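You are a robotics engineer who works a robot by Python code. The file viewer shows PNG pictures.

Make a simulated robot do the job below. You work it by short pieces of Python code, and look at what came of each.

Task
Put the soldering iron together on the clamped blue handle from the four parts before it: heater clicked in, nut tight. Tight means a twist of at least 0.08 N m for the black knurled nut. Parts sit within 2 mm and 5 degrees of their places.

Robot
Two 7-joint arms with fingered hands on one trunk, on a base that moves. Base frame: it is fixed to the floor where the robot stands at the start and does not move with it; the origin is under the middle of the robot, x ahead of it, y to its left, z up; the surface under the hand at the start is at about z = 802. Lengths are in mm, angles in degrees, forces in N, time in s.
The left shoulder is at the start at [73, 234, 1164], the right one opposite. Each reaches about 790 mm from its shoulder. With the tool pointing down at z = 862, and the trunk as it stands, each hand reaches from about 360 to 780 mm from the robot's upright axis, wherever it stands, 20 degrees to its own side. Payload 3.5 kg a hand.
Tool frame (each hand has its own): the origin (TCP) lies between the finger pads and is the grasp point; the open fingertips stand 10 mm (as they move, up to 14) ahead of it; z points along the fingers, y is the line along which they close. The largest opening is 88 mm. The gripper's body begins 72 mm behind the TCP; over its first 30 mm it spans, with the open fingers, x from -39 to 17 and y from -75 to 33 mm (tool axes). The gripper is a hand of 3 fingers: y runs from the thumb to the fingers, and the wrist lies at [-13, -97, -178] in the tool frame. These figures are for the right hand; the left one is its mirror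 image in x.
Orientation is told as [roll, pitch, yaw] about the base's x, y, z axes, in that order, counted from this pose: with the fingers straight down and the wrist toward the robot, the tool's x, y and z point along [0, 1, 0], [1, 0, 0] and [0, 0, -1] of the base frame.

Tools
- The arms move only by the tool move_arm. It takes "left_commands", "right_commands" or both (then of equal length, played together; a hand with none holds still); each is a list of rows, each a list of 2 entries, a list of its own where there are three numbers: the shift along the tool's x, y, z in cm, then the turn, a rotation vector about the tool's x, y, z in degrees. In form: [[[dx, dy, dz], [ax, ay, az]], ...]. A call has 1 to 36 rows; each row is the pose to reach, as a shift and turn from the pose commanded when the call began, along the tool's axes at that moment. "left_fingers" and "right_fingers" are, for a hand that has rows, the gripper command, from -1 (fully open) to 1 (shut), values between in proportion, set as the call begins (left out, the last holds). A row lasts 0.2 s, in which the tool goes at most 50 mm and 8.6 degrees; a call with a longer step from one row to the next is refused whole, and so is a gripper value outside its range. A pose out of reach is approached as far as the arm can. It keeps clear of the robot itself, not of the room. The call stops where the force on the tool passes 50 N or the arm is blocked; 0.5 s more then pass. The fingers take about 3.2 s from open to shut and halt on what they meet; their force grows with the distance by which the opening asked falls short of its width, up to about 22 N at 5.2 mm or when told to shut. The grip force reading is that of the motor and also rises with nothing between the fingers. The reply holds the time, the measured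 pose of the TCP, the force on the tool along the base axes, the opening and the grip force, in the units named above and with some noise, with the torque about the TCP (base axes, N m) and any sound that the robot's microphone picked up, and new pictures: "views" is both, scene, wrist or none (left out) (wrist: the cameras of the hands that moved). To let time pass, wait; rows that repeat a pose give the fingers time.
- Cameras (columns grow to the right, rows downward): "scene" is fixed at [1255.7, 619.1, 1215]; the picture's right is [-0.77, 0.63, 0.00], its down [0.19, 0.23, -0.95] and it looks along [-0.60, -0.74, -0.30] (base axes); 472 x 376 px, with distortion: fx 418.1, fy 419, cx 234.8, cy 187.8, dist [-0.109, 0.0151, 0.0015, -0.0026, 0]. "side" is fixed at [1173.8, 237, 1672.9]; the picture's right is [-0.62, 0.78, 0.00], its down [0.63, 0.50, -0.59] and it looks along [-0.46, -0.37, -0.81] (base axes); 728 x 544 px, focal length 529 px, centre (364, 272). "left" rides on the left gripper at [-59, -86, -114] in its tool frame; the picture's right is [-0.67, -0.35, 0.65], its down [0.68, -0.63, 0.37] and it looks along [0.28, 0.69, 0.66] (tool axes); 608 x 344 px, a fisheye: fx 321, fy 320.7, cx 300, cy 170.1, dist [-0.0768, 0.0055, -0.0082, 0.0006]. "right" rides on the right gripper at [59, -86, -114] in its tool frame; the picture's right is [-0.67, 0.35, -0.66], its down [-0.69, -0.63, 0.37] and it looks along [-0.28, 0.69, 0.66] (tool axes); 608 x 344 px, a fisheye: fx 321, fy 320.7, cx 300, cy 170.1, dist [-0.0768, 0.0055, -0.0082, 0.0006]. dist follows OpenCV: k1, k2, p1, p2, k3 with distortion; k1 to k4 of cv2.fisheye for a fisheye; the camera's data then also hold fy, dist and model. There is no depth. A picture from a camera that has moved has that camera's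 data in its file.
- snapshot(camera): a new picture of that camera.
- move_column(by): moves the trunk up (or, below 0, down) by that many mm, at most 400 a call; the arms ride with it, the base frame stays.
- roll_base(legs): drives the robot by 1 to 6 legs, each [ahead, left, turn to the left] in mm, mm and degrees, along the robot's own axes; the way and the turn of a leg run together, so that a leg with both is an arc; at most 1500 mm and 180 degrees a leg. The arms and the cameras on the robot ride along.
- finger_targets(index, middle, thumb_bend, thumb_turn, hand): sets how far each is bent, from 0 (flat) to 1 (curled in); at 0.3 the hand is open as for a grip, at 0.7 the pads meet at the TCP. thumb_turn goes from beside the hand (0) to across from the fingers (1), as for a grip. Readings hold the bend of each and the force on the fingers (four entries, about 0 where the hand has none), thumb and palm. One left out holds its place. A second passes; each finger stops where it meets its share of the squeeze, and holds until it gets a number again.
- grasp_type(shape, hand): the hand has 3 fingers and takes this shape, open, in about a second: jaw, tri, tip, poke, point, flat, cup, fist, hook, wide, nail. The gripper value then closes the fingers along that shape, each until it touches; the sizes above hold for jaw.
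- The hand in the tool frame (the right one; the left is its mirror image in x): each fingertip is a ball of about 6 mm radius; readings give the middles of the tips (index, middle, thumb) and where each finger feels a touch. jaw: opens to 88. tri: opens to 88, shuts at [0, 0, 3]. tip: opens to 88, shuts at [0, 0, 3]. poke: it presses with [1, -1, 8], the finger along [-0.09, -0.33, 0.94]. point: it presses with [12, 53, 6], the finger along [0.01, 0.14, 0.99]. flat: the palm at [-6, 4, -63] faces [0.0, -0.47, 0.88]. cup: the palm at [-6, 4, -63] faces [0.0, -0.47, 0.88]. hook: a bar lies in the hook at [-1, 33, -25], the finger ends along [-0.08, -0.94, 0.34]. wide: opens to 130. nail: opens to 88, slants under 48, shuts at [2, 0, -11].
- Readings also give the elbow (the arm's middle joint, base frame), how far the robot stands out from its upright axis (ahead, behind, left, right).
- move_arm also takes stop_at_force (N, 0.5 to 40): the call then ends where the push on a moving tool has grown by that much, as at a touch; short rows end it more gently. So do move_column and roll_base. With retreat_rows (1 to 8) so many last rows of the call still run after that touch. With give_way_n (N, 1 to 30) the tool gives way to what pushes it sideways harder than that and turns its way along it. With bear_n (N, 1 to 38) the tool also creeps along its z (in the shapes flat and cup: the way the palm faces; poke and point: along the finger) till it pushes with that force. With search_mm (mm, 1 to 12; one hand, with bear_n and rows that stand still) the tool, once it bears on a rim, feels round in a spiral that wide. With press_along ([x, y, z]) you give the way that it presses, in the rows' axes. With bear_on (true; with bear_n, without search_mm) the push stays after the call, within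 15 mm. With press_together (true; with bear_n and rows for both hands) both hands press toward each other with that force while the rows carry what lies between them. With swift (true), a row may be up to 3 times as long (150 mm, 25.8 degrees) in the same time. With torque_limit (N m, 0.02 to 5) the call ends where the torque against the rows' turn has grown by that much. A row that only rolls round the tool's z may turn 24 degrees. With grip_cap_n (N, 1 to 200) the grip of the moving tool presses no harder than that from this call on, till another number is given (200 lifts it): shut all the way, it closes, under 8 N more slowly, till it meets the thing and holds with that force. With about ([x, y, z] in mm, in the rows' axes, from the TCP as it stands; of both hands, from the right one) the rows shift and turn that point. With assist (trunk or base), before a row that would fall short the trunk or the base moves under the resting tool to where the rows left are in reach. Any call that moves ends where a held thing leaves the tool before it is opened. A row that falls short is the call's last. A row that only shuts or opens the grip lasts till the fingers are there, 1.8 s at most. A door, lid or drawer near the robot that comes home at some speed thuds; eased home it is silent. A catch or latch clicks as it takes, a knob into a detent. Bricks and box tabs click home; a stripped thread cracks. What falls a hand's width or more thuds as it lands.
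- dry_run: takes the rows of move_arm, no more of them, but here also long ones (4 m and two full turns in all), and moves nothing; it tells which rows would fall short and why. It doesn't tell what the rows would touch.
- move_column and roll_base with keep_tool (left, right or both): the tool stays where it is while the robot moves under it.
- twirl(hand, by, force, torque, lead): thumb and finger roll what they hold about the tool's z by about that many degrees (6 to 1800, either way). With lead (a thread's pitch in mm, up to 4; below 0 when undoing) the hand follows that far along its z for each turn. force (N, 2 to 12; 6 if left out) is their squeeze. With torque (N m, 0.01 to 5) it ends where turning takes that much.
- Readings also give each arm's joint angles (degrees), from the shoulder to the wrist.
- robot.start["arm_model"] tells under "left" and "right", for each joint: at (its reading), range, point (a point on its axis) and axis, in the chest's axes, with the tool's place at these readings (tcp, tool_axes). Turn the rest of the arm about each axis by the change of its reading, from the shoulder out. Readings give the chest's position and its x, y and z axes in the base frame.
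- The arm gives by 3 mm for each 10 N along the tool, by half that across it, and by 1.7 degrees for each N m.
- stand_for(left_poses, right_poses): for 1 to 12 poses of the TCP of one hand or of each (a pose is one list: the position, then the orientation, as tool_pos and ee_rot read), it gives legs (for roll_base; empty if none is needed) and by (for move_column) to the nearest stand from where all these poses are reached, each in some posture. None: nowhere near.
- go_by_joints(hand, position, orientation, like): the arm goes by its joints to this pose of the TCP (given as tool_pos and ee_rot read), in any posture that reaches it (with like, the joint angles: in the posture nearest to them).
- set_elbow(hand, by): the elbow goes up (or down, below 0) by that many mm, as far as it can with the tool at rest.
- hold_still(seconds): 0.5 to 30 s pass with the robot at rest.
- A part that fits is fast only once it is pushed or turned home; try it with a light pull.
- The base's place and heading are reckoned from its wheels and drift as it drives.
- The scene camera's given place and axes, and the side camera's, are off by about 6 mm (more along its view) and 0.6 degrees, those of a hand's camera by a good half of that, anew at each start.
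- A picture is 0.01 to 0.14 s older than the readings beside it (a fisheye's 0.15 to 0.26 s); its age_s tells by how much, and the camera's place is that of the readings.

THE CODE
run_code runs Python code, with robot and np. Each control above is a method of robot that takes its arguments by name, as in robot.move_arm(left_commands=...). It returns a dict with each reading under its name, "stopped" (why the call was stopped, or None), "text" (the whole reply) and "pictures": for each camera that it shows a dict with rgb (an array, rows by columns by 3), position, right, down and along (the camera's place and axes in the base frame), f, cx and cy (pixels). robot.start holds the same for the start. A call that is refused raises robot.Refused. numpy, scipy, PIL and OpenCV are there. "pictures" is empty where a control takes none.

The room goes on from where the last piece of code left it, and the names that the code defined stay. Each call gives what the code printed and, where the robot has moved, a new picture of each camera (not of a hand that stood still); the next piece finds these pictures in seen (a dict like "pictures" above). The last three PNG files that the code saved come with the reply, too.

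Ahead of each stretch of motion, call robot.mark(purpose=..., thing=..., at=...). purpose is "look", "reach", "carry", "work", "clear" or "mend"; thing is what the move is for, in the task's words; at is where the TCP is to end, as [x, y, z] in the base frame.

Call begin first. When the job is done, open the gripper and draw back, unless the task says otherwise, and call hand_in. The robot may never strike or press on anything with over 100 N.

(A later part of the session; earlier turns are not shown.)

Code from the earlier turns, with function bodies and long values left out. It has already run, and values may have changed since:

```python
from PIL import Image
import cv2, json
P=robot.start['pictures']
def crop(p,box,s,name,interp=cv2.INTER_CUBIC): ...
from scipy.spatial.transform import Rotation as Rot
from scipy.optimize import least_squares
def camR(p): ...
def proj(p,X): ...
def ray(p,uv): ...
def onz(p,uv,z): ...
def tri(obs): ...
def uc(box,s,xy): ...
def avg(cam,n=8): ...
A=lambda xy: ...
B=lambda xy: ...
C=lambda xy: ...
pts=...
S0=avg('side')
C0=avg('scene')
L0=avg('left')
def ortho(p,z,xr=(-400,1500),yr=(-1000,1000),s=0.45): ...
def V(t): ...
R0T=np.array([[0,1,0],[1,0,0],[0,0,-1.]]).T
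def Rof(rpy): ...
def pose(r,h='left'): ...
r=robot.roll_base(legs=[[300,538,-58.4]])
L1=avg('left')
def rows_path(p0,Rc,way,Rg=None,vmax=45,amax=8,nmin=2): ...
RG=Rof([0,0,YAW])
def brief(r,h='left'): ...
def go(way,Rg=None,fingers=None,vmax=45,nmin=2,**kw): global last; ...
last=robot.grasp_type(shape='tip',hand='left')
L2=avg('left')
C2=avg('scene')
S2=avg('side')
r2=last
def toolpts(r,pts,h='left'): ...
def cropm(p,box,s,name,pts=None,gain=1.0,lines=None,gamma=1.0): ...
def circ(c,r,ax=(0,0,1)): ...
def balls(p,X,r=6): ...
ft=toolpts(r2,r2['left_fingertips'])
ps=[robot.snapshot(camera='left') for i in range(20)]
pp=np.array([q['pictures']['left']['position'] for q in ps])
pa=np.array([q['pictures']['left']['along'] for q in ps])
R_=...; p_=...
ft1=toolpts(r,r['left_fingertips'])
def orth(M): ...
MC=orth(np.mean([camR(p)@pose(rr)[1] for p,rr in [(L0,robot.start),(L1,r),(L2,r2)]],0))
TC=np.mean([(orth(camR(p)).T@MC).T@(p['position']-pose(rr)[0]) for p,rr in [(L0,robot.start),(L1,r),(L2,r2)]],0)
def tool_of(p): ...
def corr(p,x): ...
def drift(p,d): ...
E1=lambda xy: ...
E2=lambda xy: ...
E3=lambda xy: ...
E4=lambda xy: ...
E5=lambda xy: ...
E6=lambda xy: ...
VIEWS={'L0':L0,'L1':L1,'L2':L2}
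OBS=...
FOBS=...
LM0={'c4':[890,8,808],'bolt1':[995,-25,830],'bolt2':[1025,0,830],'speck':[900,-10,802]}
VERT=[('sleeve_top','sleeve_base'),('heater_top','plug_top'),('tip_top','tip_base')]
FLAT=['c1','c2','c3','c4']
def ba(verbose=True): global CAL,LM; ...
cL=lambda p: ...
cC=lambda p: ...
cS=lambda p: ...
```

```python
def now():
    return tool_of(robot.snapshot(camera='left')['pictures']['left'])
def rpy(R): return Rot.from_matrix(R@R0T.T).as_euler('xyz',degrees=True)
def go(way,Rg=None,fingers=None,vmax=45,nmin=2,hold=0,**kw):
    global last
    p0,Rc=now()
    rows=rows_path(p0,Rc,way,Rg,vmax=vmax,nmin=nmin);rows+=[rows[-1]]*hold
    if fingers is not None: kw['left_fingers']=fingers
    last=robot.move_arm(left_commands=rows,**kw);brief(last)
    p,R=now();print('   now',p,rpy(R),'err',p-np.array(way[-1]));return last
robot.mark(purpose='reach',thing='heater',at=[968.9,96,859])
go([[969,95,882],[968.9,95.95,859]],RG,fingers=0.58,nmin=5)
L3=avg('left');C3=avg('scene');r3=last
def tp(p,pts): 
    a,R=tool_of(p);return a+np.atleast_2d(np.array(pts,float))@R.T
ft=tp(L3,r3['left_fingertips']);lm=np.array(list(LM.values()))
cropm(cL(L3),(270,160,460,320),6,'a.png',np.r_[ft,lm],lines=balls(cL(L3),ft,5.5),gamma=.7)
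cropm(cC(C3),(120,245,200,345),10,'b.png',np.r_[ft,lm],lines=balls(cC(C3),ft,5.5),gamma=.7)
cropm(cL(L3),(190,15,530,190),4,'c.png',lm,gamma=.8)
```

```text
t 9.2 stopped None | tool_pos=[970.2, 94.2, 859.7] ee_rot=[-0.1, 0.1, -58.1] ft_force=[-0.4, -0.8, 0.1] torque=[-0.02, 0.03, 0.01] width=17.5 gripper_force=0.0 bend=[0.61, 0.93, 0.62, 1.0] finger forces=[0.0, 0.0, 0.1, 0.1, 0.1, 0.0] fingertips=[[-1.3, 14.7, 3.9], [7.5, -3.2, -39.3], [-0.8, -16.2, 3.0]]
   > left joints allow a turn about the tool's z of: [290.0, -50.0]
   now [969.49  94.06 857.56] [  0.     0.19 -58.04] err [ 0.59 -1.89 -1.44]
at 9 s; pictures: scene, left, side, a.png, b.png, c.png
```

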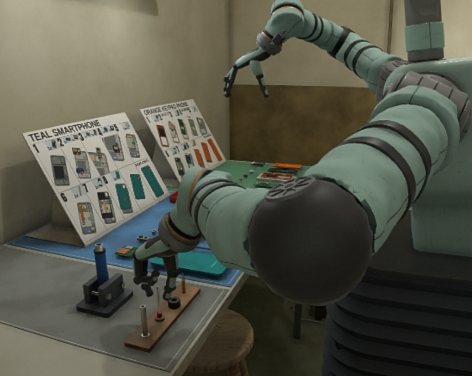

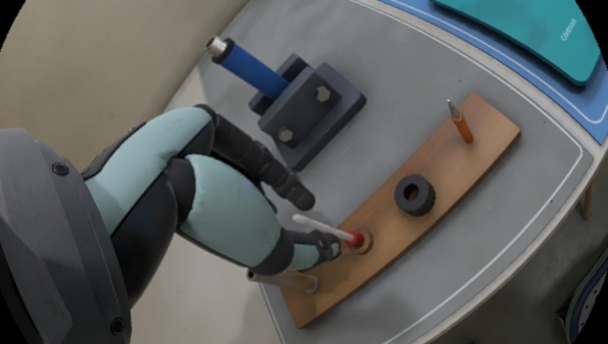

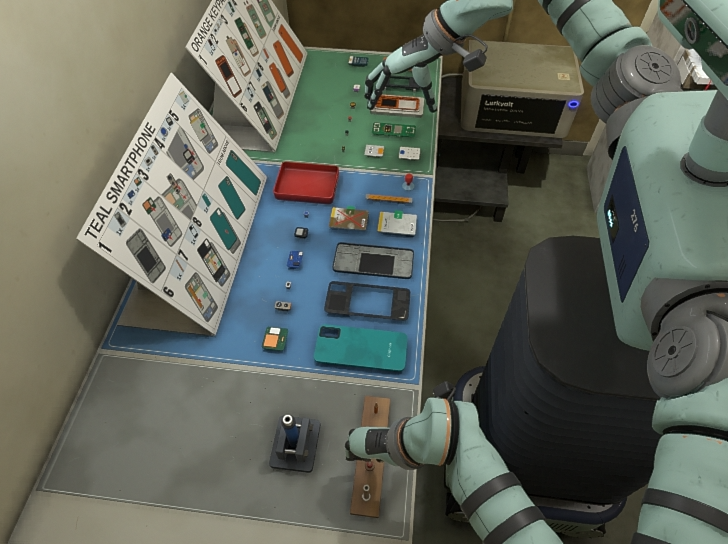

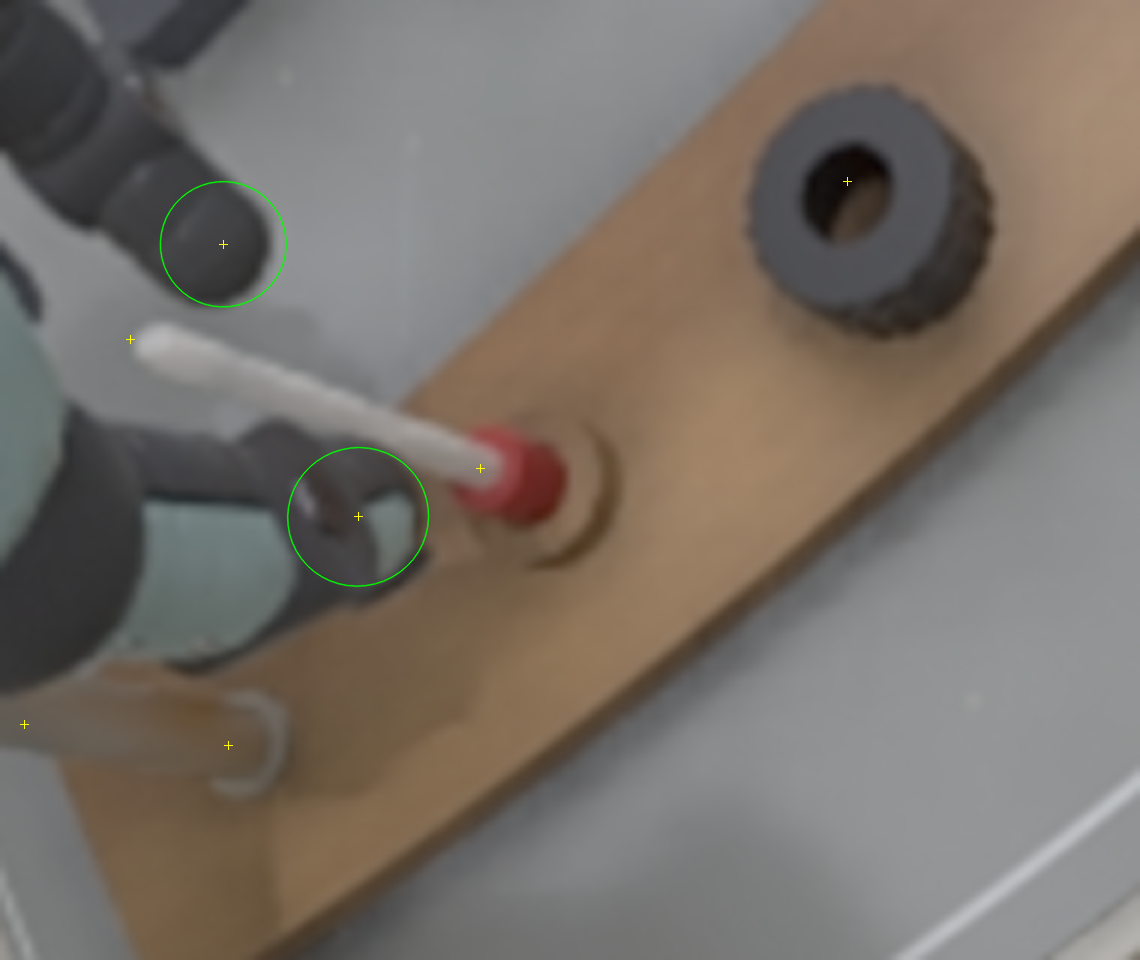

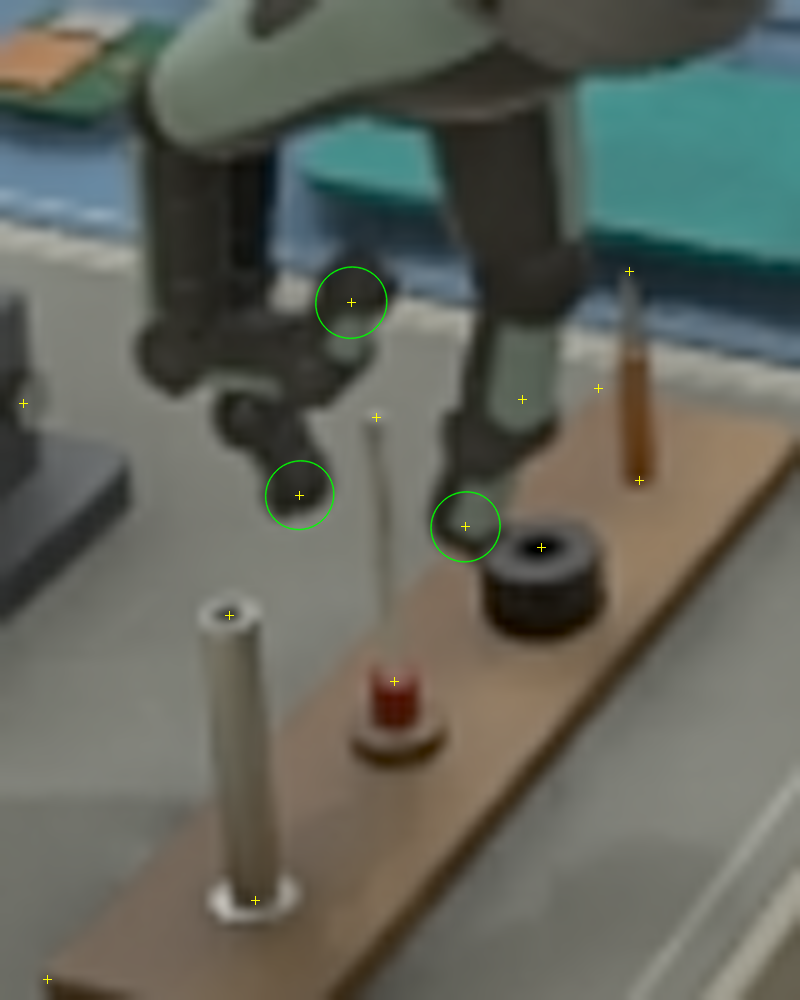

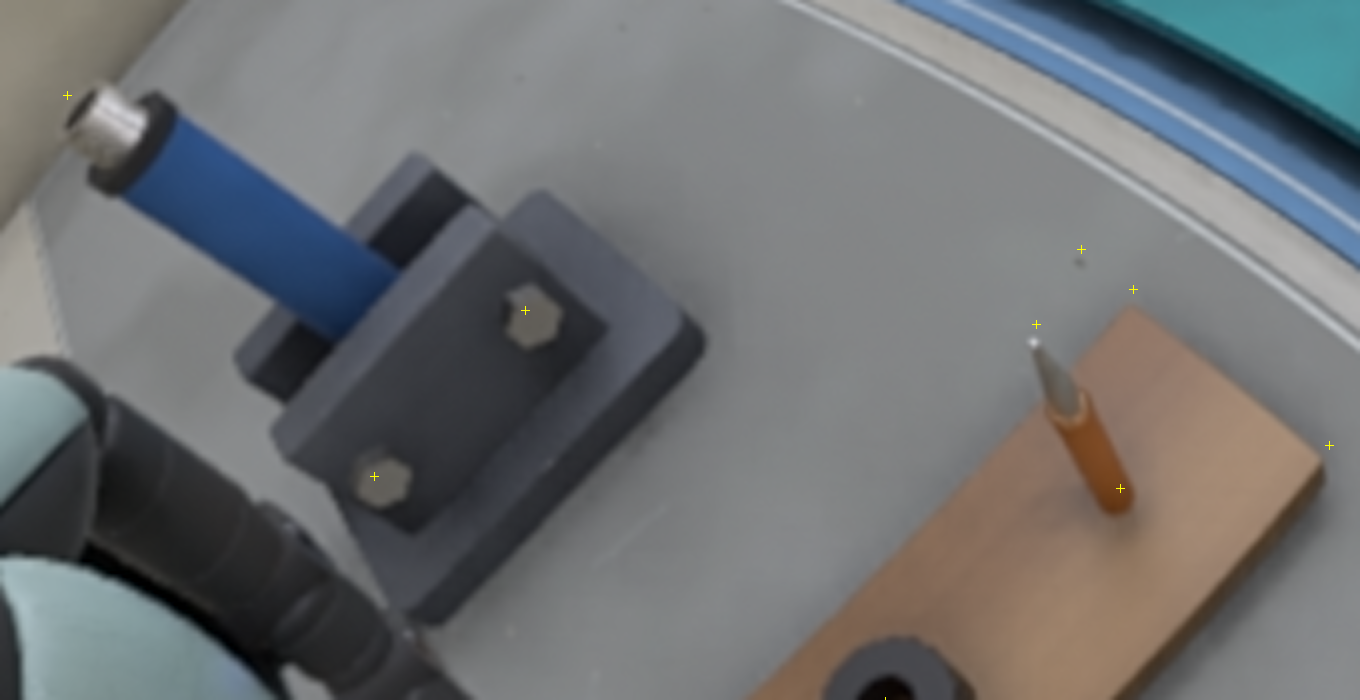

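```python
READ={'L0':robot.start,'L1':r,'L2':r2,'L3':r3};VIEWS['L3']=L3
def prior_pose(p,rr):
    a,Ra=tool_of(p);b,Rb=pose(rr);return (a+b)/2,orth(Ra+Rb)
def handcam(p,T,cal):
    q=dict(p);q['position']=T[0]+T[1]@TC;q['right'],q['down'],q['along']=MC@T[1].T;return corr(q,cal)
def dpose(T,d): return T[0]+d[:3],Rot.from_rotvec(d[3:],degrees=True).as_matrix()@T[1]
F1=lambda xy:uc((270,160),6,xy);F2=lambda xy:uc((120,245),10,xy);F3=lambda xy:uc((190,15),4,xy)
for k,xy,s in [('heater_top',(157,345),.5),('plug_top',(487,471),.6),('nut_top',(847,193),.3),('sleeve_base',(239,744),.5)]: OBS.append(('L3',k,F1(xy),s))
for k,xy,s in [('handle_top',(82,108),.5),('tip_top',(1034,342),.4),('tip_base',(1116,498),.7),('c3',(1324,461),.6),('c4',(1131,302),.6),('bolt1',(535,320),.5),('bolt2',(383,483),.5),('speck',(1080,261),.4)]: OBS.append(('L3',k,F3(xy),s))
FOBS+=[('L3','L3',r3['left_fingertips'][0],F1((210,242)),.6),('L3','L3',r3['left_fingertips'][2],F1((352,520)),2),
('scene','L3',r3['left_fingertips'][0],F2((294,486)),.4),('scene','L3',r3['left_fingertips'][2],F2((468,514)),.5),('scene','L3',r3['left_fingertips'][1],F2((357,288)),.6)]
def ba(verbose=True):
    global CAL,LM,TP,LM0,FT
    names=list(LM0);vn=list(VIEWS);pr={k:prior_pose(VIEWS[k],READ[k]) for k in vn}
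    fk=list({(v,tuple(t)) for c,v,t,uv,s in FOBS})
    n1=21+3*len(names);n2=n1+6*len(vn)
    def unpack(x):
        cams={'scene':drift(corr(C0,x[6:12]),x[18:21]),'side':drift(corr(S0,x[12:18]),x[18:21])};T={}
        for i,k in enumerate(vn): T[k]=dpose(pr[k],x[n1+6*i:n1+6*i+6]);cams[k]=handcam(VIEWS[k],T[k],x[:6])
        cams['L0']=drift(cams['L0'],x[18:21])
        return cams,{k:x[21+3*i:24+3*i] for i,k in enumerate(names)},T,{k:np.array(k[1])+x[n2+3*i:n2+3*i+3] for i,k in enumerate(fk)}
    def res(x):
        cams,lm,T,F=unpack(x);o=[]
        for c,k,uv,s in OBS: o+=list((proj(cams[c],lm[k])-uv)/s)
        for c,v,t,uv,s in FOBS: o+=list((proj(cams[c],T[v][0]+T[v][1]@F[(v,tuple(t))])-uv)/s)
        o+=list(x[:21]/np.array([2.5,2.5,3,.3,.3,.3]+[4,4,7,.5,.5,.5]*2+[10,10,1]))
        o+=list((x[n1:n2].reshape(-1,6)/np.array([.7]*3+[.12]*3)).ravel())+list(x[n2:]/.6)
        for a,b in VERT: o+=list((lm[a]-lm[b])[:2]/.3)
        zm=np.mean([lm[k][2] for k in FLAT]);o+=[(lm[k][2]-zm)/.3 for k in FLAT]
        return np.array(o)
    x0=np.r_[CAL,np.concatenate([LM0[k] for k in names]),np.zeros(6*len(vn)+3*len(fk))]
    s=least_squares(res,x0,loss='soft_l1',f_scale=1.5,max_nfev=15);CAL=s.x[:21];cams,LM,TP,FT=unpack(s.x);LM0=dict(LM)
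    if verbose:
        print('cost',s.cost,'n',len(s.fun),'cal',CAL)
        for i,k in enumerate(names): print(k,LM[k])
        for k in vn: print(k,TP[k][0],rpy(TP[k][1]),'d',TP[k][0]-pr[k][0])
        for k in sorted(FT): print(k,FT[k])
        rr=res(s.x)
        for i,o in enumerate(OBS+FOBS):
            if np.abs(rr[2*i:2*i+2]).max()>1.5: print('res',o[0],o[1],rr[2*i:2*i+2]*o[-1])
ba()
T=TP['L3']
for k in ['heater_top','plug_top']: print(k,T[1].T@(LM[k]-T[0]))
```

```text
cost 876.0963179271189 n 250 cal [ -1.04   2.69  -2.85  -0.32   0.53  -0.53   4.4   -0.75  -2.94  -0.05   0.64  -0.24  -0.21  -0.35   0.42   0.33   0.57  -0.52 -10.31  -0.97   0.62]
c4 [889.98   8.06 807.93]
bolt1 [994.98 -24.95 829.94]
bolt2 [1025.05    0.05  829.99]
speck [899.95  -9.93 801.95]
handle_top [1024.79  -29.94  909.42]
sleeve_top [1018.84  113.96  858.4 ]
sleeve_base [1018.91  114.01  806.68]
heater_top [979.05  89.67 866.37]
plug_top [979.97  90.34 818.08]
nut_top [939.21  69.94 817.01]
tip_top [902.    41.89 845.78]
tip_base [901.73  41.8  802.53]
c1 [1052.33  110.21  804.87]
c2 [1029.44  146.27  805.91]
c3 [867.37  45.92 802.31]
L0 [ 500.92  194.68 1177.51] [-0.13  0.32 -0.11] d [-0.03 -0.03 -0.03]
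L1 [ 925.88  -18.76 1177.86] [ -0.07   0.02 -58.14] d [ 0.02 -0.04  0.  ]
L2 [970.01  88.03 894.15] [  0.03  -0.14 -58.07] d [ 0.26 -0.13  0.05]
L3 [970.13  93.96 858.75] [ -0.06  -0.03 -57.97] d [ 0.29 -0.17  0.12]
('L1', (-5.3, 49.2, 1.7)) [-5.3  49.22  1.67]
('L1', (-0.3, -49.5, 1.3)) [ -0.3  -49.49   1.3 ]
('L1', (9.1, 49.5, 2.4)) [ 9.1  49.52  2.37]
('L2', (-0.4, 18.8, 1.9)) [-0.38 18.85  1.88]
('L2', (0.1, -19.0, 2.6)) [  0.11 -18.98   2.6 ]
('L2', (7.6, -3.7, -38.6)) [  7.61  -3.69 -38.59]
('L3', (-1.3, 14.7, 3.9)) [-1.28 14.75  3.88]
('L3', (-0.8, -16.2, 3.0)) [ -0.79 -16.18   3.  ]
('L3', (7.5, -3.2, -39.3)) [  7.51  -3.19 -39.29]
res scene handle_top [0.07 0.66]
res L0 handle_top [2.83 1.49]
res scene sleeve_top [-1.42  0.36]
res L0 sleeve_top [2.35 0.34]
res scene sleeve_base [-1.02  0.16]
res L0 sleeve_base [2.66 0.91]
res scene heater_top [-0.93  0.52]
res L0 heater_top [3.07 1.29]
res scene plug_top [-0.84  0.4 ]
res L0 plug_top [1.54 0.21]
res L0 nut_top [ 2.22 -0.02]
res L0 tip_top [2.6  0.85]
res L0 tip_base [2.91 1.16]
res scene c1 [-1.22 -0.01]
res L0 c1 [1.93 1.07]
res scene c2 [-1.53  0.09]
res L0 c2 [1.74 0.88]
res scene c3 [0.58 0.45]
res side c3 [ 0.63 -0.02]
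res L0 c3 [1.8  0.72]
res L1 handle_top [ 3.01 -0.72]
res side c4 [ 0.17 -1.62]
res L0 c4 [ 1.71 -0.98]
res L2 sleeve_top [-0.28 -4.31]
res L2 sleeve_base [-1.46 -2.91]
res L2 plug_top [-4.29 -0.76]
res L2 nut_top [-4.5  -0.13]
res L2 c2 [-1.02 -3.98]
res L2 handle_top [8.1  6.52]
res L2 tip_top [-7.35  3.77]
res L2 tip_base [-5.22  1.87]
res L2 c3 [-6.81  2.64]
res L2 c4 [-6.01 -0.58]
res L2 bolt1 [-2.72 -5.18]
res L2 bolt2 [ 4.07 -6.09]
res L2 speck [-9.47 -0.62]
res side speck [-1.01 -1.  ]
res L1 speck [-1.5  -0.25]
res scene bolt2 [ 1.35 -4.03]
res side bolt2 [ 1.3  -6.25]
res side bolt1 [-2.93 -3.29]
res L3 heater_top [-2.55 -2.18]
res L3 plug_top [-4.46 -0.88]
res L3 nut_top [-4.65 -0.15]
res L3 sleeve_base [-1.86 -3.02]
res L3 handle_top [7.35 5.27]
res L3 tip_top [-7.16  3.98]
res L3 tip_base [-4.87  2.4 ]
res L3 c3 [-6.83  1.8 ]
res L3 c4 [-6.68 -1.75]
res L3 bolt1 [-3.58 -5.79]
res L3 bolt2 [ 3.72 -7.3 ]
res L3 speck [-10.2   -1.49]
res L2 L2 [5.43 3.64]
res L2 L2 [5.18 5.2 ]
res L1 L1 [5.26 3.66]
res L1 L1 [5.3  4.01]
res L1 L1 [5.61 4.24]
res scene L2 [ 6.6  -3.26]
res scene L2 [ 5.59 -3.  ]
res scene L2 [ 6.18 -2.46]
res L3 L3 [7.64 4.15]
res L3 L3 [6.67 3.28]
res scene L3 [ 6.51 -2.86]
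res scene L3 [ 5.76 -2.5 ]
res scene L3 [ 5.43 -2.24]
heater_top [ 5.28  8.37 -7.62]
plug_top [ 6.46  8.27 40.67]
at 9 s; pictures: none, as the robot has not moved
```

```python
import scipy.optimize as so
def least_squares(f,x0,**kw):
    s=so.least_squares(f,x0,method='lm')
    return so.least_squares(f,s.x,**kw) if kw else s
ba()
T=TP['L3']
for k in ['heater_top','plug_top']: print(k,T[1].T@(LM[k]-T[0]))
```

```text
cost 24.025913046700428 n 250 cal [ -0.34   2.96  -4.01   0.26  -0.26  -0.31   3.18  -0.24  -2.84  -0.57  -0.12   0.06  -0.88   0.23   0.33  -0.12  -0.01  -0.18 -10.67   0.29   0.74]
c4 [881.59  15.23 809.83]
bolt1 [985.8  -11.59 830.77]
bolt2 [1021.31   11.46  831.14]
speck [888.62  -2.04 802.51]
handle_top [1016.83  -21.84  916.64]
sleeve_top [1008.28  120.18  862.88]
sleeve_base [1008.25  120.11  811.23]
heater_top [969.05  95.73 871.28]
plug_top [969.22  95.76 822.72]
nut_top [929.78  76.1  823.25]
tip_top [892.98  47.99 852.36]
tip_base [892.97  48.01 809.79]
c1 [1041.72  116.74  809.71]
c2 [1018.47  152.2   809.89]
c3 [858.64  51.91 809.69]
L0 [ 500.94  194.66 1177.51] [-0.05 -0.08  0.15] d [-0.01 -0.05 -0.03]
L1 [ 925.87  -18.52 1177.77] [ -0.02   0.23 -58.13] d [ 0.    0.2  -0.09]
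L2 [970.34  87.88 893.14] [ -0.06   0.12 -58.08] d [ 0.59 -0.28 -0.96]
L3 [969.31  94.2  859.94] [ -0.1    0.11 -58.03] d [-0.53  0.07  1.31]
('L1', (-5.3, 49.2, 1.7)) [-5.36 49.19  1.74]
('L1', (-0.3, -49.5, 1.3)) [ -0.4  -49.59   1.38]
('L1', (9.1, 49.5, 2.4)) [ 9.01 49.55  2.38]
('L2', (-0.4, 18.8, 1.9)) [-0.39 18.79  2.03]
('L2', (0.1, -19.0, 2.6)) [ -0.41 -19.18   2.5 ]
('L2', (7.6, -3.7, -38.6)) [  7.43  -3.69 -38.92]
('L3', (-1.3, 14.7, 3.9)) [-0.57 15.44  3.89]
('L3', (-0.8, -16.2, 3.0)) [ -0.6  -16.27   3.14]
('L3', (7.5, -3.2, -39.3)) [  7.49  -3.32 -39.2 ]
res side plug_top [ 0.1 -0.6]
heater_top [  0.57  -1.46 -11.34]
plug_top [ 0.81 -1.3  37.22]
at 9 s; pictures: none, as the robot has not moved
```

```python
def rel(d,n=1,rv=(0,0,0),hold=0,fingers=None,**kw):
    """shift d (mm, tool axes) in n rows"""
    global last
    rows=[[(np.array(d,float)/10*(i+1)/n).tolist(),(np.array(rv,float)*(i+1)/n).tolist()] for i in range(n)];rows+=[rows[-1]]*hold
    if fingers is not None: kw['left_fingers']=fingers
    last=robot.move_arm(left_commands=rows,**kw);brief(last);return last
robot.mark(purpose='reach',thing='heater',at=[969.7,95.6,858.4])
rel([1.0,-1.0,1.5],hold=4,fingers=1,grip_cap_n=12)
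L4=avg('left');C4=avg('scene');r4=last
def hc(p,rr): return handcam(p,prior_pose(p,rr),CAL[:6])
def tpp(p,rr,pts):
    a,R=prior_pose(p,rr);return a+np.atleast_2d(np.array(pts,float))@R.T
lm=np.array(list(LM.values()))
cropm(hc(L4,r4),(270,160,460,320),6,'a.png',lm,gamma=.7)
cropm(cC(C4),(120,245,200,345),10,'b.png',lm,gamma=.7)
```

```text
t 10.7 stopped None | tool_pos=[969.2, 94.9, 857.6] ee_rot=[-0.1, 0.1, -58.1] ft_force=[-0.3, -0.1, -0.7] torque=[-0.03, -0.01, -0.01] width=0.1 gripper_force=11.3 bend=[0.7, 0.96, 0.7, 1.0] finger forces=[0.0, 0.0, 0.0, 0.0, 0.0, 0.0] fingertips=[[-0.4, 2.3, 3.9], [9.4, -3.8, -44.1], [2.7, -4.7, 2.6]]
   > left_mean force: [0.09, -0.07, 0.0]
   > left joints allow a turn about the tool's z of: [290.0, -50.0]
at 12 s; pictures: scene, left, side, a.png, b.png
```

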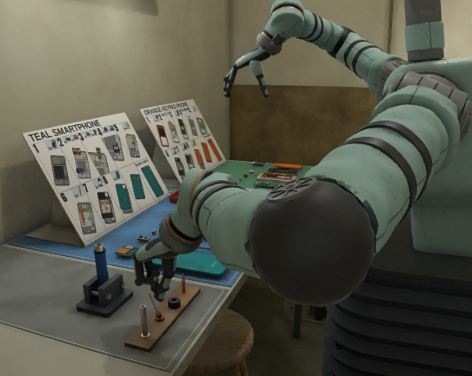

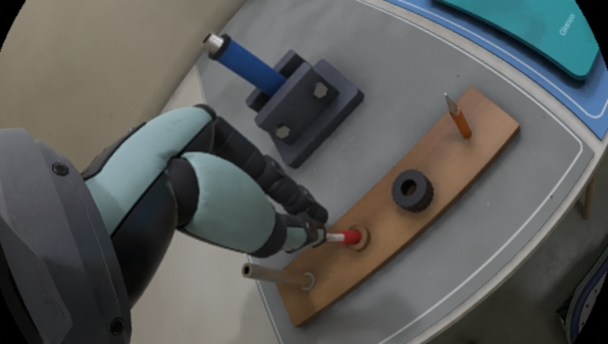

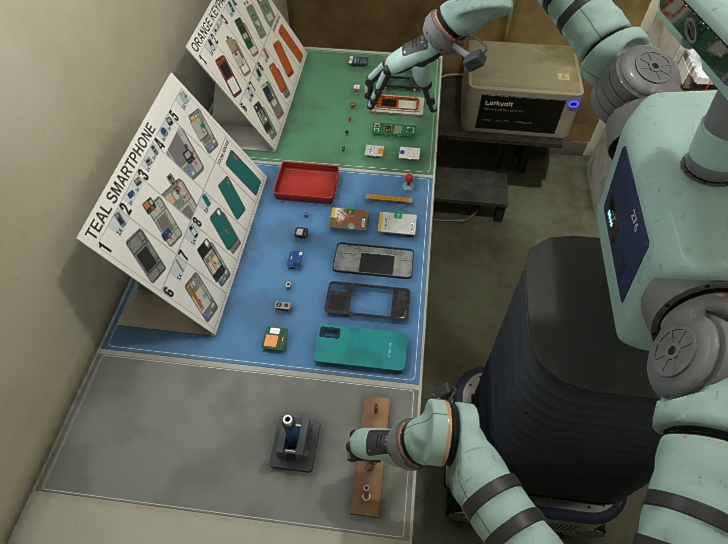

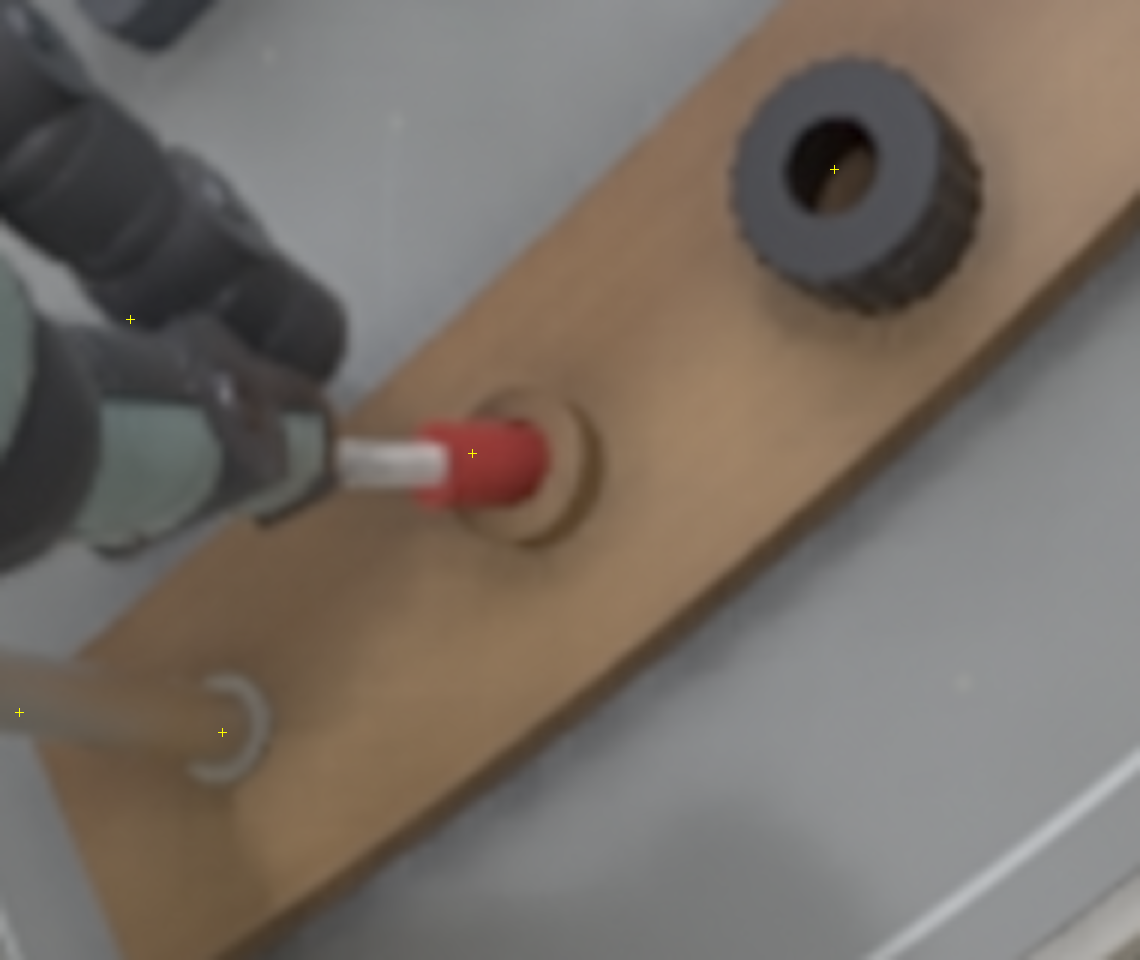

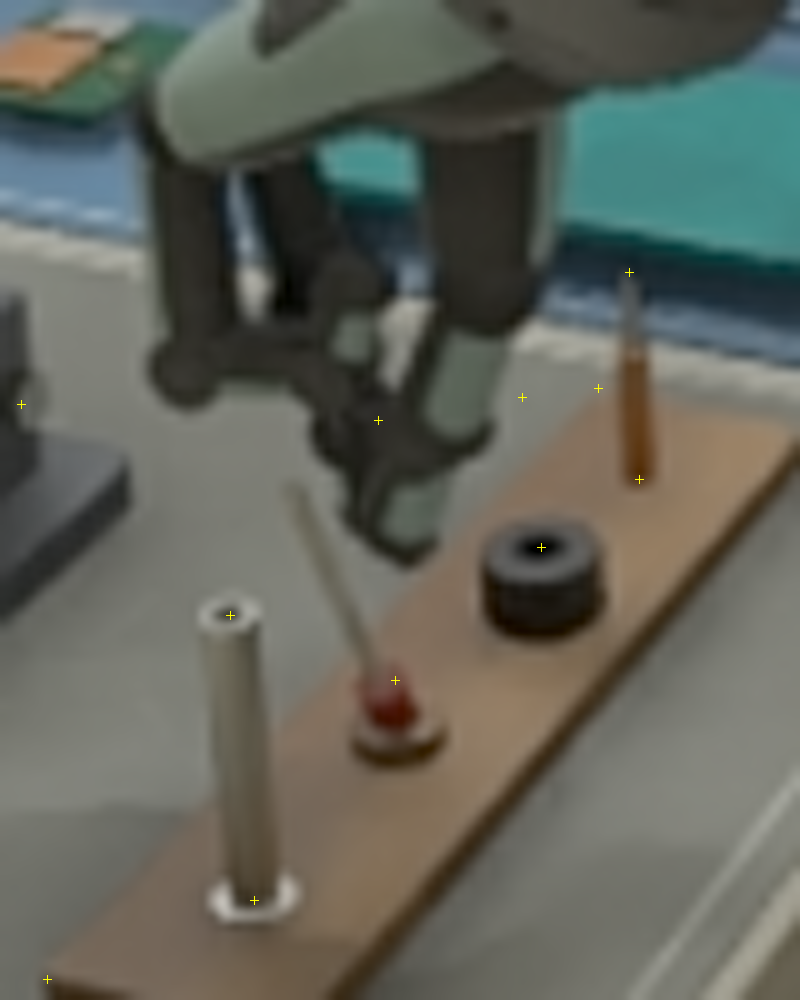

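```python
L4b=avg('left');C4b=avg('scene');S4=avg('side')
print(np.abs(L4b['rgb']-L4['rgb']).mean(),np.abs(cv2.blur(L4b['rgb']-L4['rgb'],(3,3)))[220:260,320:380].max())
def locate(p,rr,obs,sp=.8,sa=.12):
    pr=prior_pose(p,rr)
    def res(d):
        c=handcam(p,dpose(pr,d),CAL[:6])
        return np.r_[np.concatenate([(proj(c,LM[k])-uv)/s for k,uv,s in obs]),d/np.array([sp]*3+[sa]*3)]
    s=so.least_squares(res,np.zeros(6),method='lm');T=dpose(pr,s.x);print('located',T[0],rpy(T[1]),'d',s.x,'cost',round(s.cost,2));return T
T4=locate(L4,r4,[('nut_top',F1((832,167)),.3),('sleeve_base',F1((219,727)),.5)])
c4=handcam(L4,T4,CAL[:6])
# rod top: on the scene ray, and in the plane of the rod as the hand camera sees it
nrm=np.cross(ray(c4,F1((340,462))),ray(c4,F1((440,464))));d=ray(cC(C4),F2((291,486)));o=cC(C4)['position']
top=o+d*((c4['position']-o)@nrm)/(d@nrm);base=np.array([969.2,95.75,810.8])
print('top',top,np.linalg.norm(top-base),T4[1].T@(top-base))
for t in np.arange(660,720,.2):
    X=o+d*t
    if abs(np.linalg.norm(X-base)-61.4)<.05: print(X,T4[1].T@(X-base),np.degrees(np.arccos((X-base)[2]/61.4)))
cropm(c4,(300,200,400,275),11,'a.png',None,lines=[circ([969.2,95.75,814],7.5),circ([969.2,95.75,810],7.5)],gamma=.7)
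cropm(cS(S4),(335,430,405,510),11,'b.png',None,gamma=.7)
c3=handcam(L3,TP['L3'],CAL[:6])
cropm(c3,(285,200,385,275),11,'c.png',None,lines=[circ([969.2,95.75,814],7.5),circ([969.2,95.75,814],4),circ([969.2,95.75,822],4),circ([969.1,95.75,871.3],1.8)],gamma=.7)
```

```text
1.4322636 8.041667
located [969.18  95.74 856.8 ] [ -0.13   0.11 -58.03] d [-0.21  0.31 -0.03  0.    0.02  0.04] cost 0.43
top [988.7  103.54 870.09] 62.899054910311946 [ 20.53   3.6  -59.34]
[987.88 101.82 868.97] [ 18.93   4.64 -58.22] 18.677847397807323
at 12 s; pictures: a.png, b.png, c.png
```

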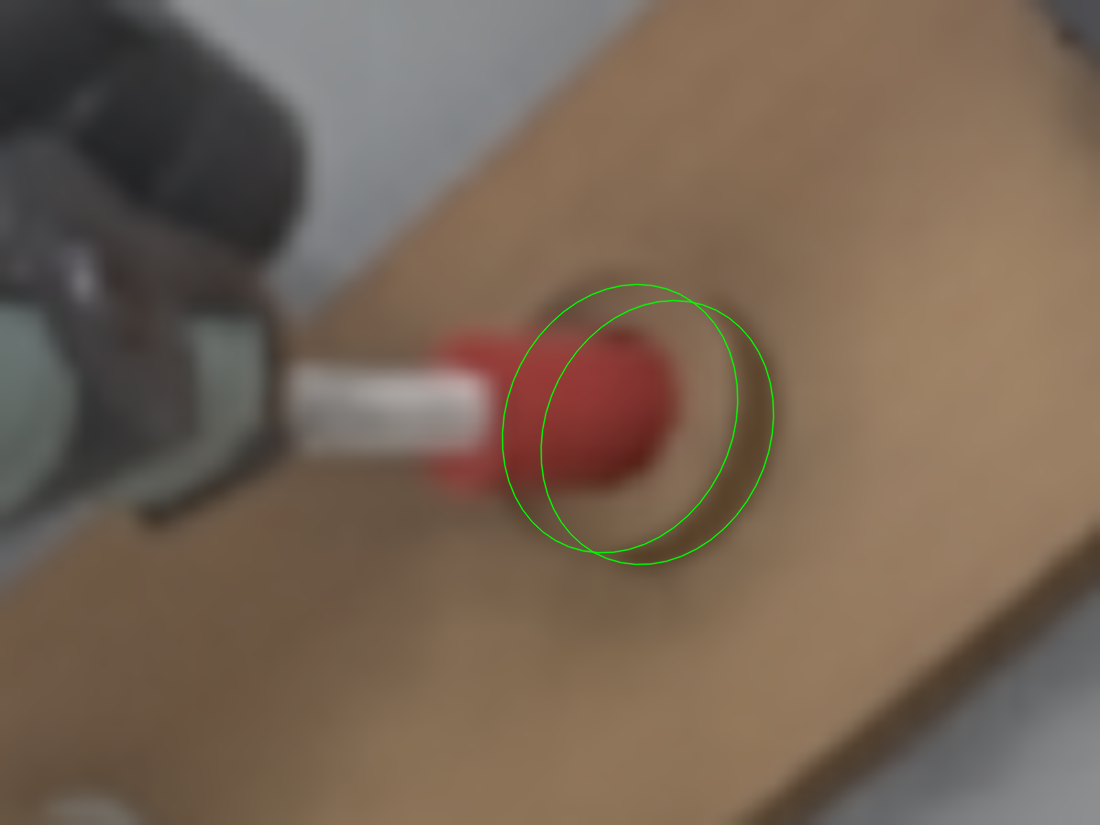

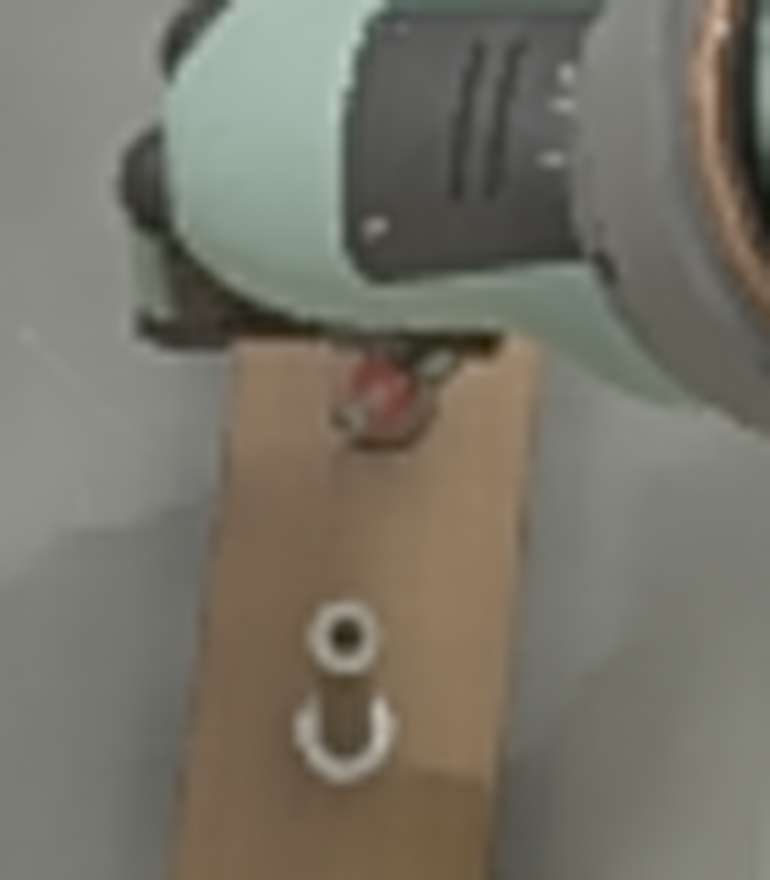

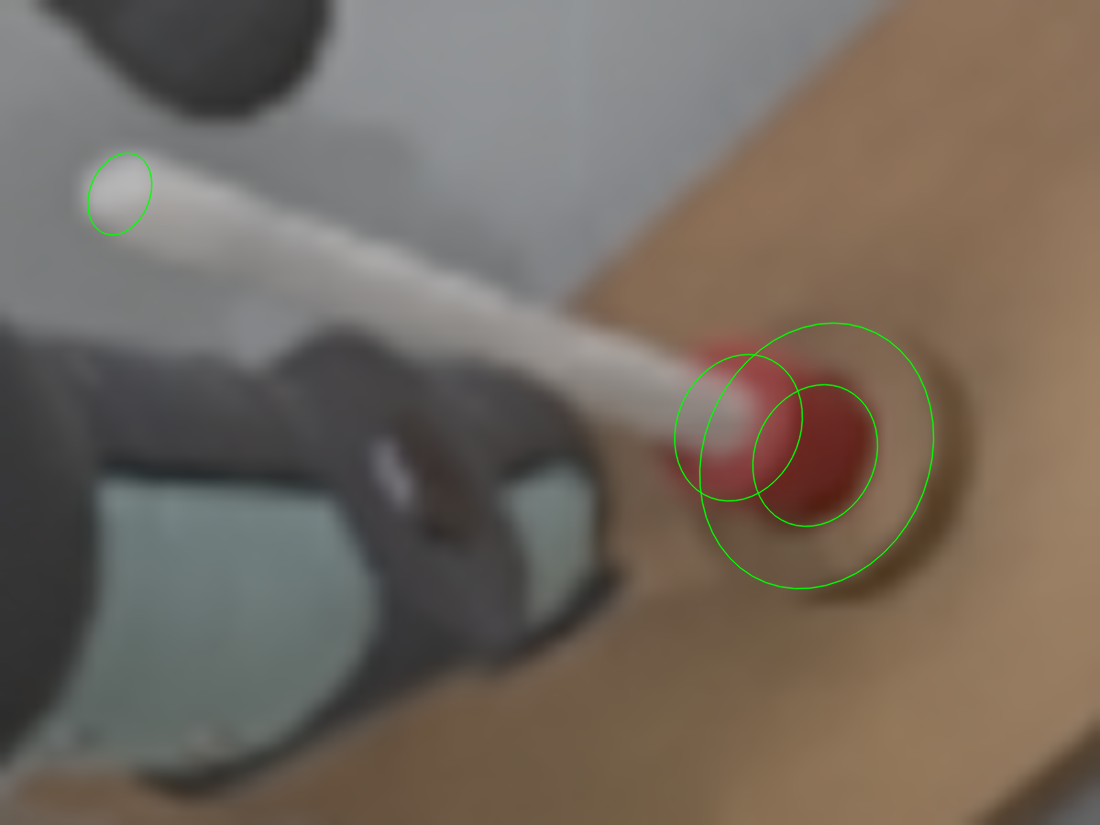

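```python
def rows_mm(pts,rv=None,fingers=None,**kw):
    global last
    rows=[[(np.array(q,float)/10).tolist(),[0,0,0] if rv is None else list(map(float,rv[i]))] for i,q in enumerate(pts)]
    if fingers is not None: kw['left_fingers']=fingers
    last=robot.move_arm(left_commands=rows,**kw);brief(last);return last
robot.mark(purpose='mend',thing='heater',at=[976,98,866])
z0=856.8
path=[(0,0,866),(4,1,879),(15,3,886),(26,5.3,884),(28.5,5.8,875),(27.5,5.6,866),(24,4.9,864),(20.5,4.2,864),(17,3.5,864.5),(13.5,2.8,865),(10.5,2.2,865.5),(8,1.7,866)]
rows_mm([(x,y,z0-z) for x,y,z in path],fingers=0.975)
L5=avg('left');C5=avg('scene');r5=last
cropm(hc(L5,r5),(270,160,460,320),6,'a.png',lm,gamma=.7)
cropm(cC(C5),(120,245,200,345),10,'b.png',lm,gamma=.7)
```

```text
t 15.0 stopped None | tool_pos=[978.2, 98.0, 866.5] ee_rot=[-0.1, 0.0, -58.3] ft_force=[-0.3, -0.4, 1.5] torque=[0.01, 0.02, 0.03] width=0.1 gripper_force=12.5 bend=[0.7, 0.95, 0.7, 1.0] finger forces=[0.0, 0.0, 0.0, 0.1, 0.0, 0.0] fingertips=[[-1.7, 2.4, 2.6], [8.1, -2.8, -42.1], [3.9, -3.8, 3.0]]
   > left joints allow a turn about the tool's z of: [290.0, -50.0]
at 26 s; pictures: scene, left, side, a.png, b.png
```

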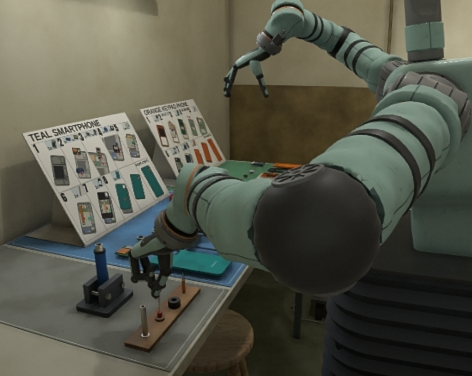

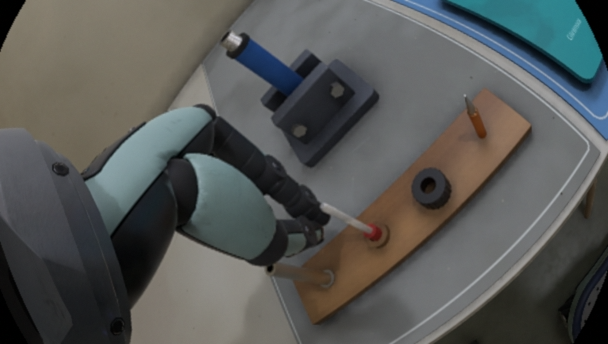

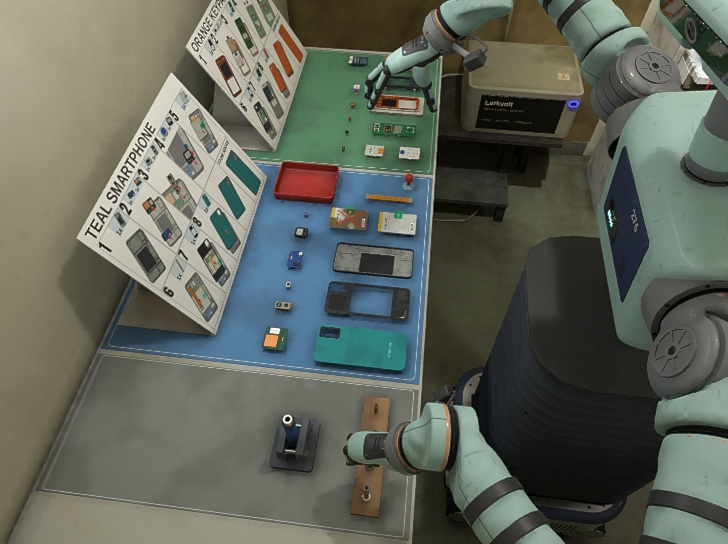

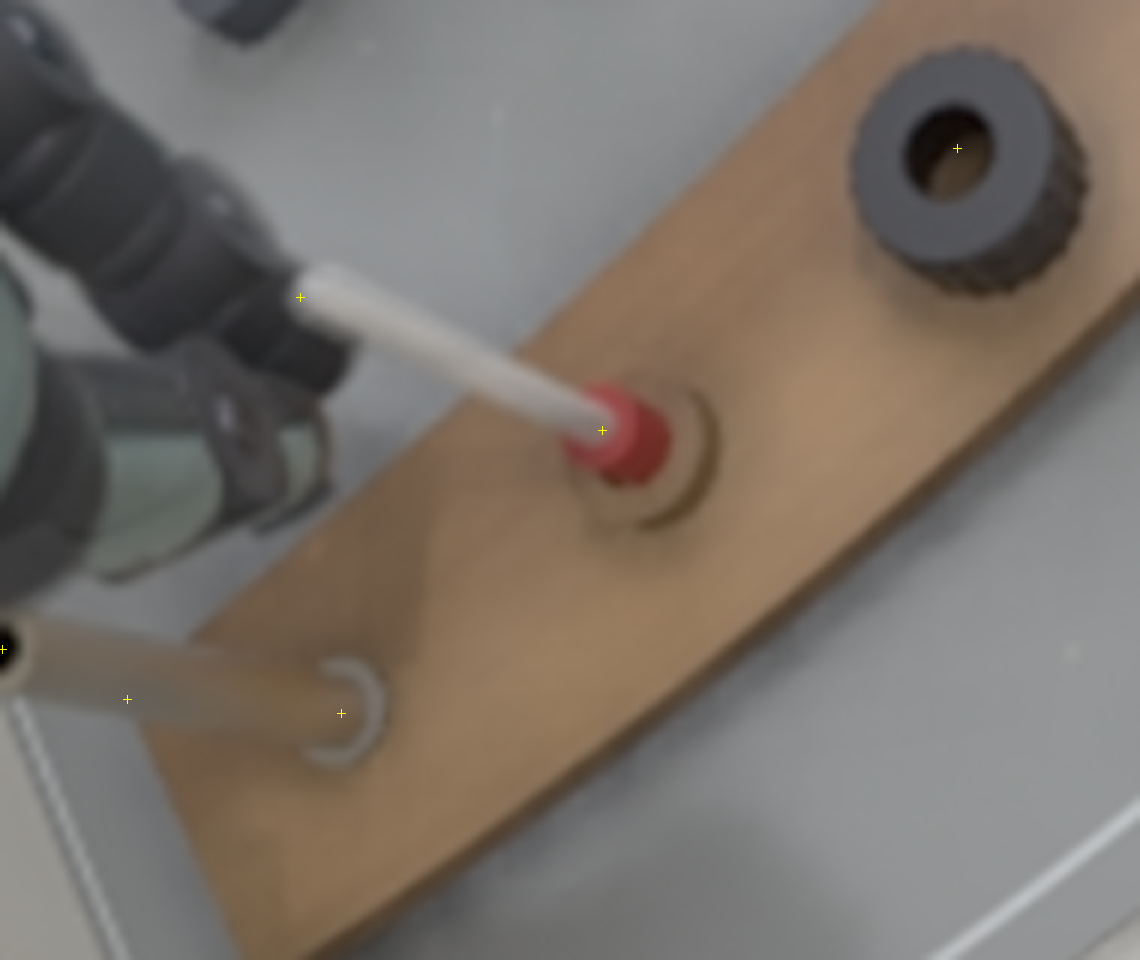

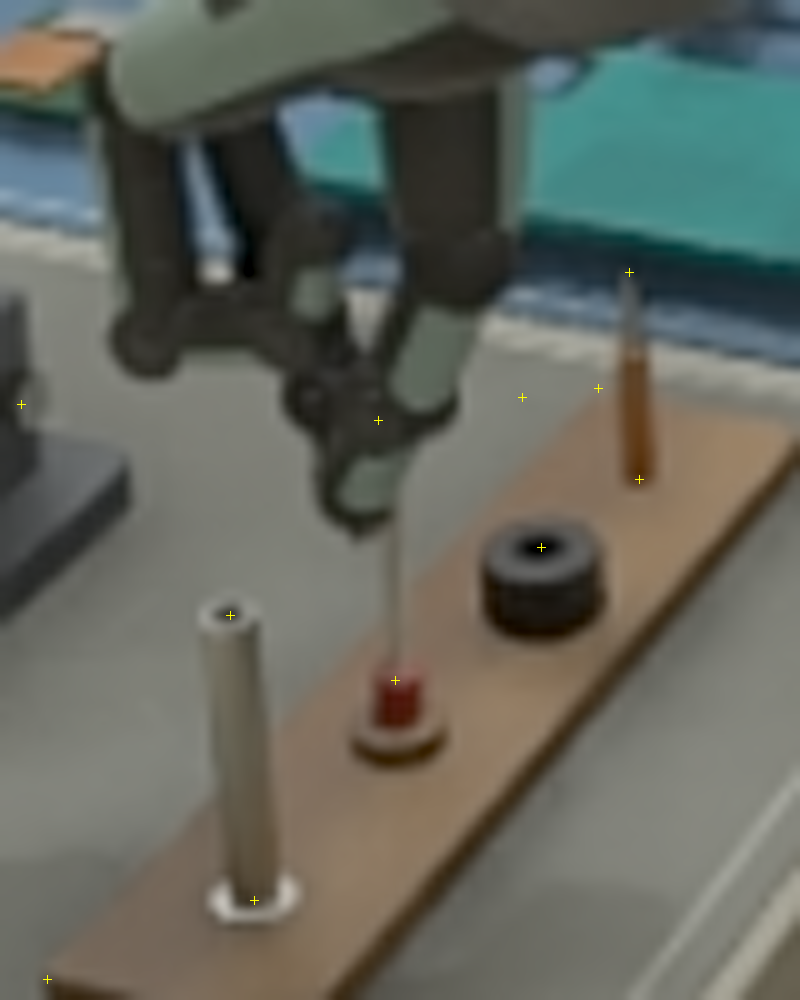

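```python
T5=locate(L5,r5,[('nut_top',F1((950,154)),.3),('sleeve_base',F1((338,712)),.5)])
robot.mark(purpose='mend',thing='heater',at=[968,95,828])
last=robot.grasp_type(shape='tri',hand='left');brief(last)
f=np.array(last['left_fingertips']);xv=(f[0,0]+f[1,0])/2;print('V centre',xv)
HB=np.array([969.2,95.75,0])
d=RG.T@(HB+[0,0,829]-T5[0])-np.array([(xv+f[2,0])/2,0,0]);print(d)
rows_mm([(d[0]*.6,d[1]*.6,d[2]*.1),(d[0],d[1],d[2]*.3),(d[0],d[1],d[2]*.5),(d[0],d[1],d[2]*.65),(d[0],d[1],d[2]*.78),(d[0],d[1],d[2]*.87),(d[0],d[1],d[2]*.93),(d[0],d[1],d[2]*.97),tuple(d)],fingers=0.55)
L6=avg('left');C6=avg('scene');r6=last
ft=tpp(L6,r6,r6['left_fingertips'])
cropm(hc(L6,r6),(230,130,440,300),5,'a.png',np.r_[lm,ft],gamma=.7)
cropm(cC(C6),(120,245,200,345),10,'b.png',np.r_[lm,ft],gamma=.7)
```

```text
located [977.87  98.04 866.33] [ -0.06   0.1  -58.15] d [-0.82 -0.11  0.44  0.    0.02  0.04] cost 1.33
t 27.6 stopped None | tool_pos=[978.3, 98.1, 866.5] ee_rot=[-0.1, 0.0, -58.0] ft_force=[-1.0, 0.0, 0.1] torque=[-0.05, 0.01, 0.01] width=78.4 gripper_force=0.0 bend=[0.32, 0.38, 0.33, 0.98] finger forces=[0.0, 0.1, 0.0, 0.0, 0.1, 0.0] fingertips=[[-7.4, 46.1, 3.8], [6.5, 41.8, 3.4], [1.0, -50.0, 1.4]]
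V centre -0.4500000000000002
[-8.85 -2.62 37.33]
t 29.9 stopped None | tool_pos=[970.2, 96.0, 830.2] ee_rot=[-0.1, 0.0, -58.0] ft_force=[-0.5, -0.1, -0.2] torque=[0.01, -0.02, 0.03] width=19.7 gripper_force=0.0 bend=[0.61, 0.61, 0.62, 1.0] finger forces=[0.0, 0.1, 0.0, 0.1, 0.0, 0.0] fingertips=[[-7.4, 16.5, 2.2], [6.3, 16.0, 2.1], [-0.1, -17.5, 2.5]]
   > left joints allow a turn about the tool's z of: [40.0, -60.0]
at 30 s; pictures: scene, left, side, a.png, b.png
```

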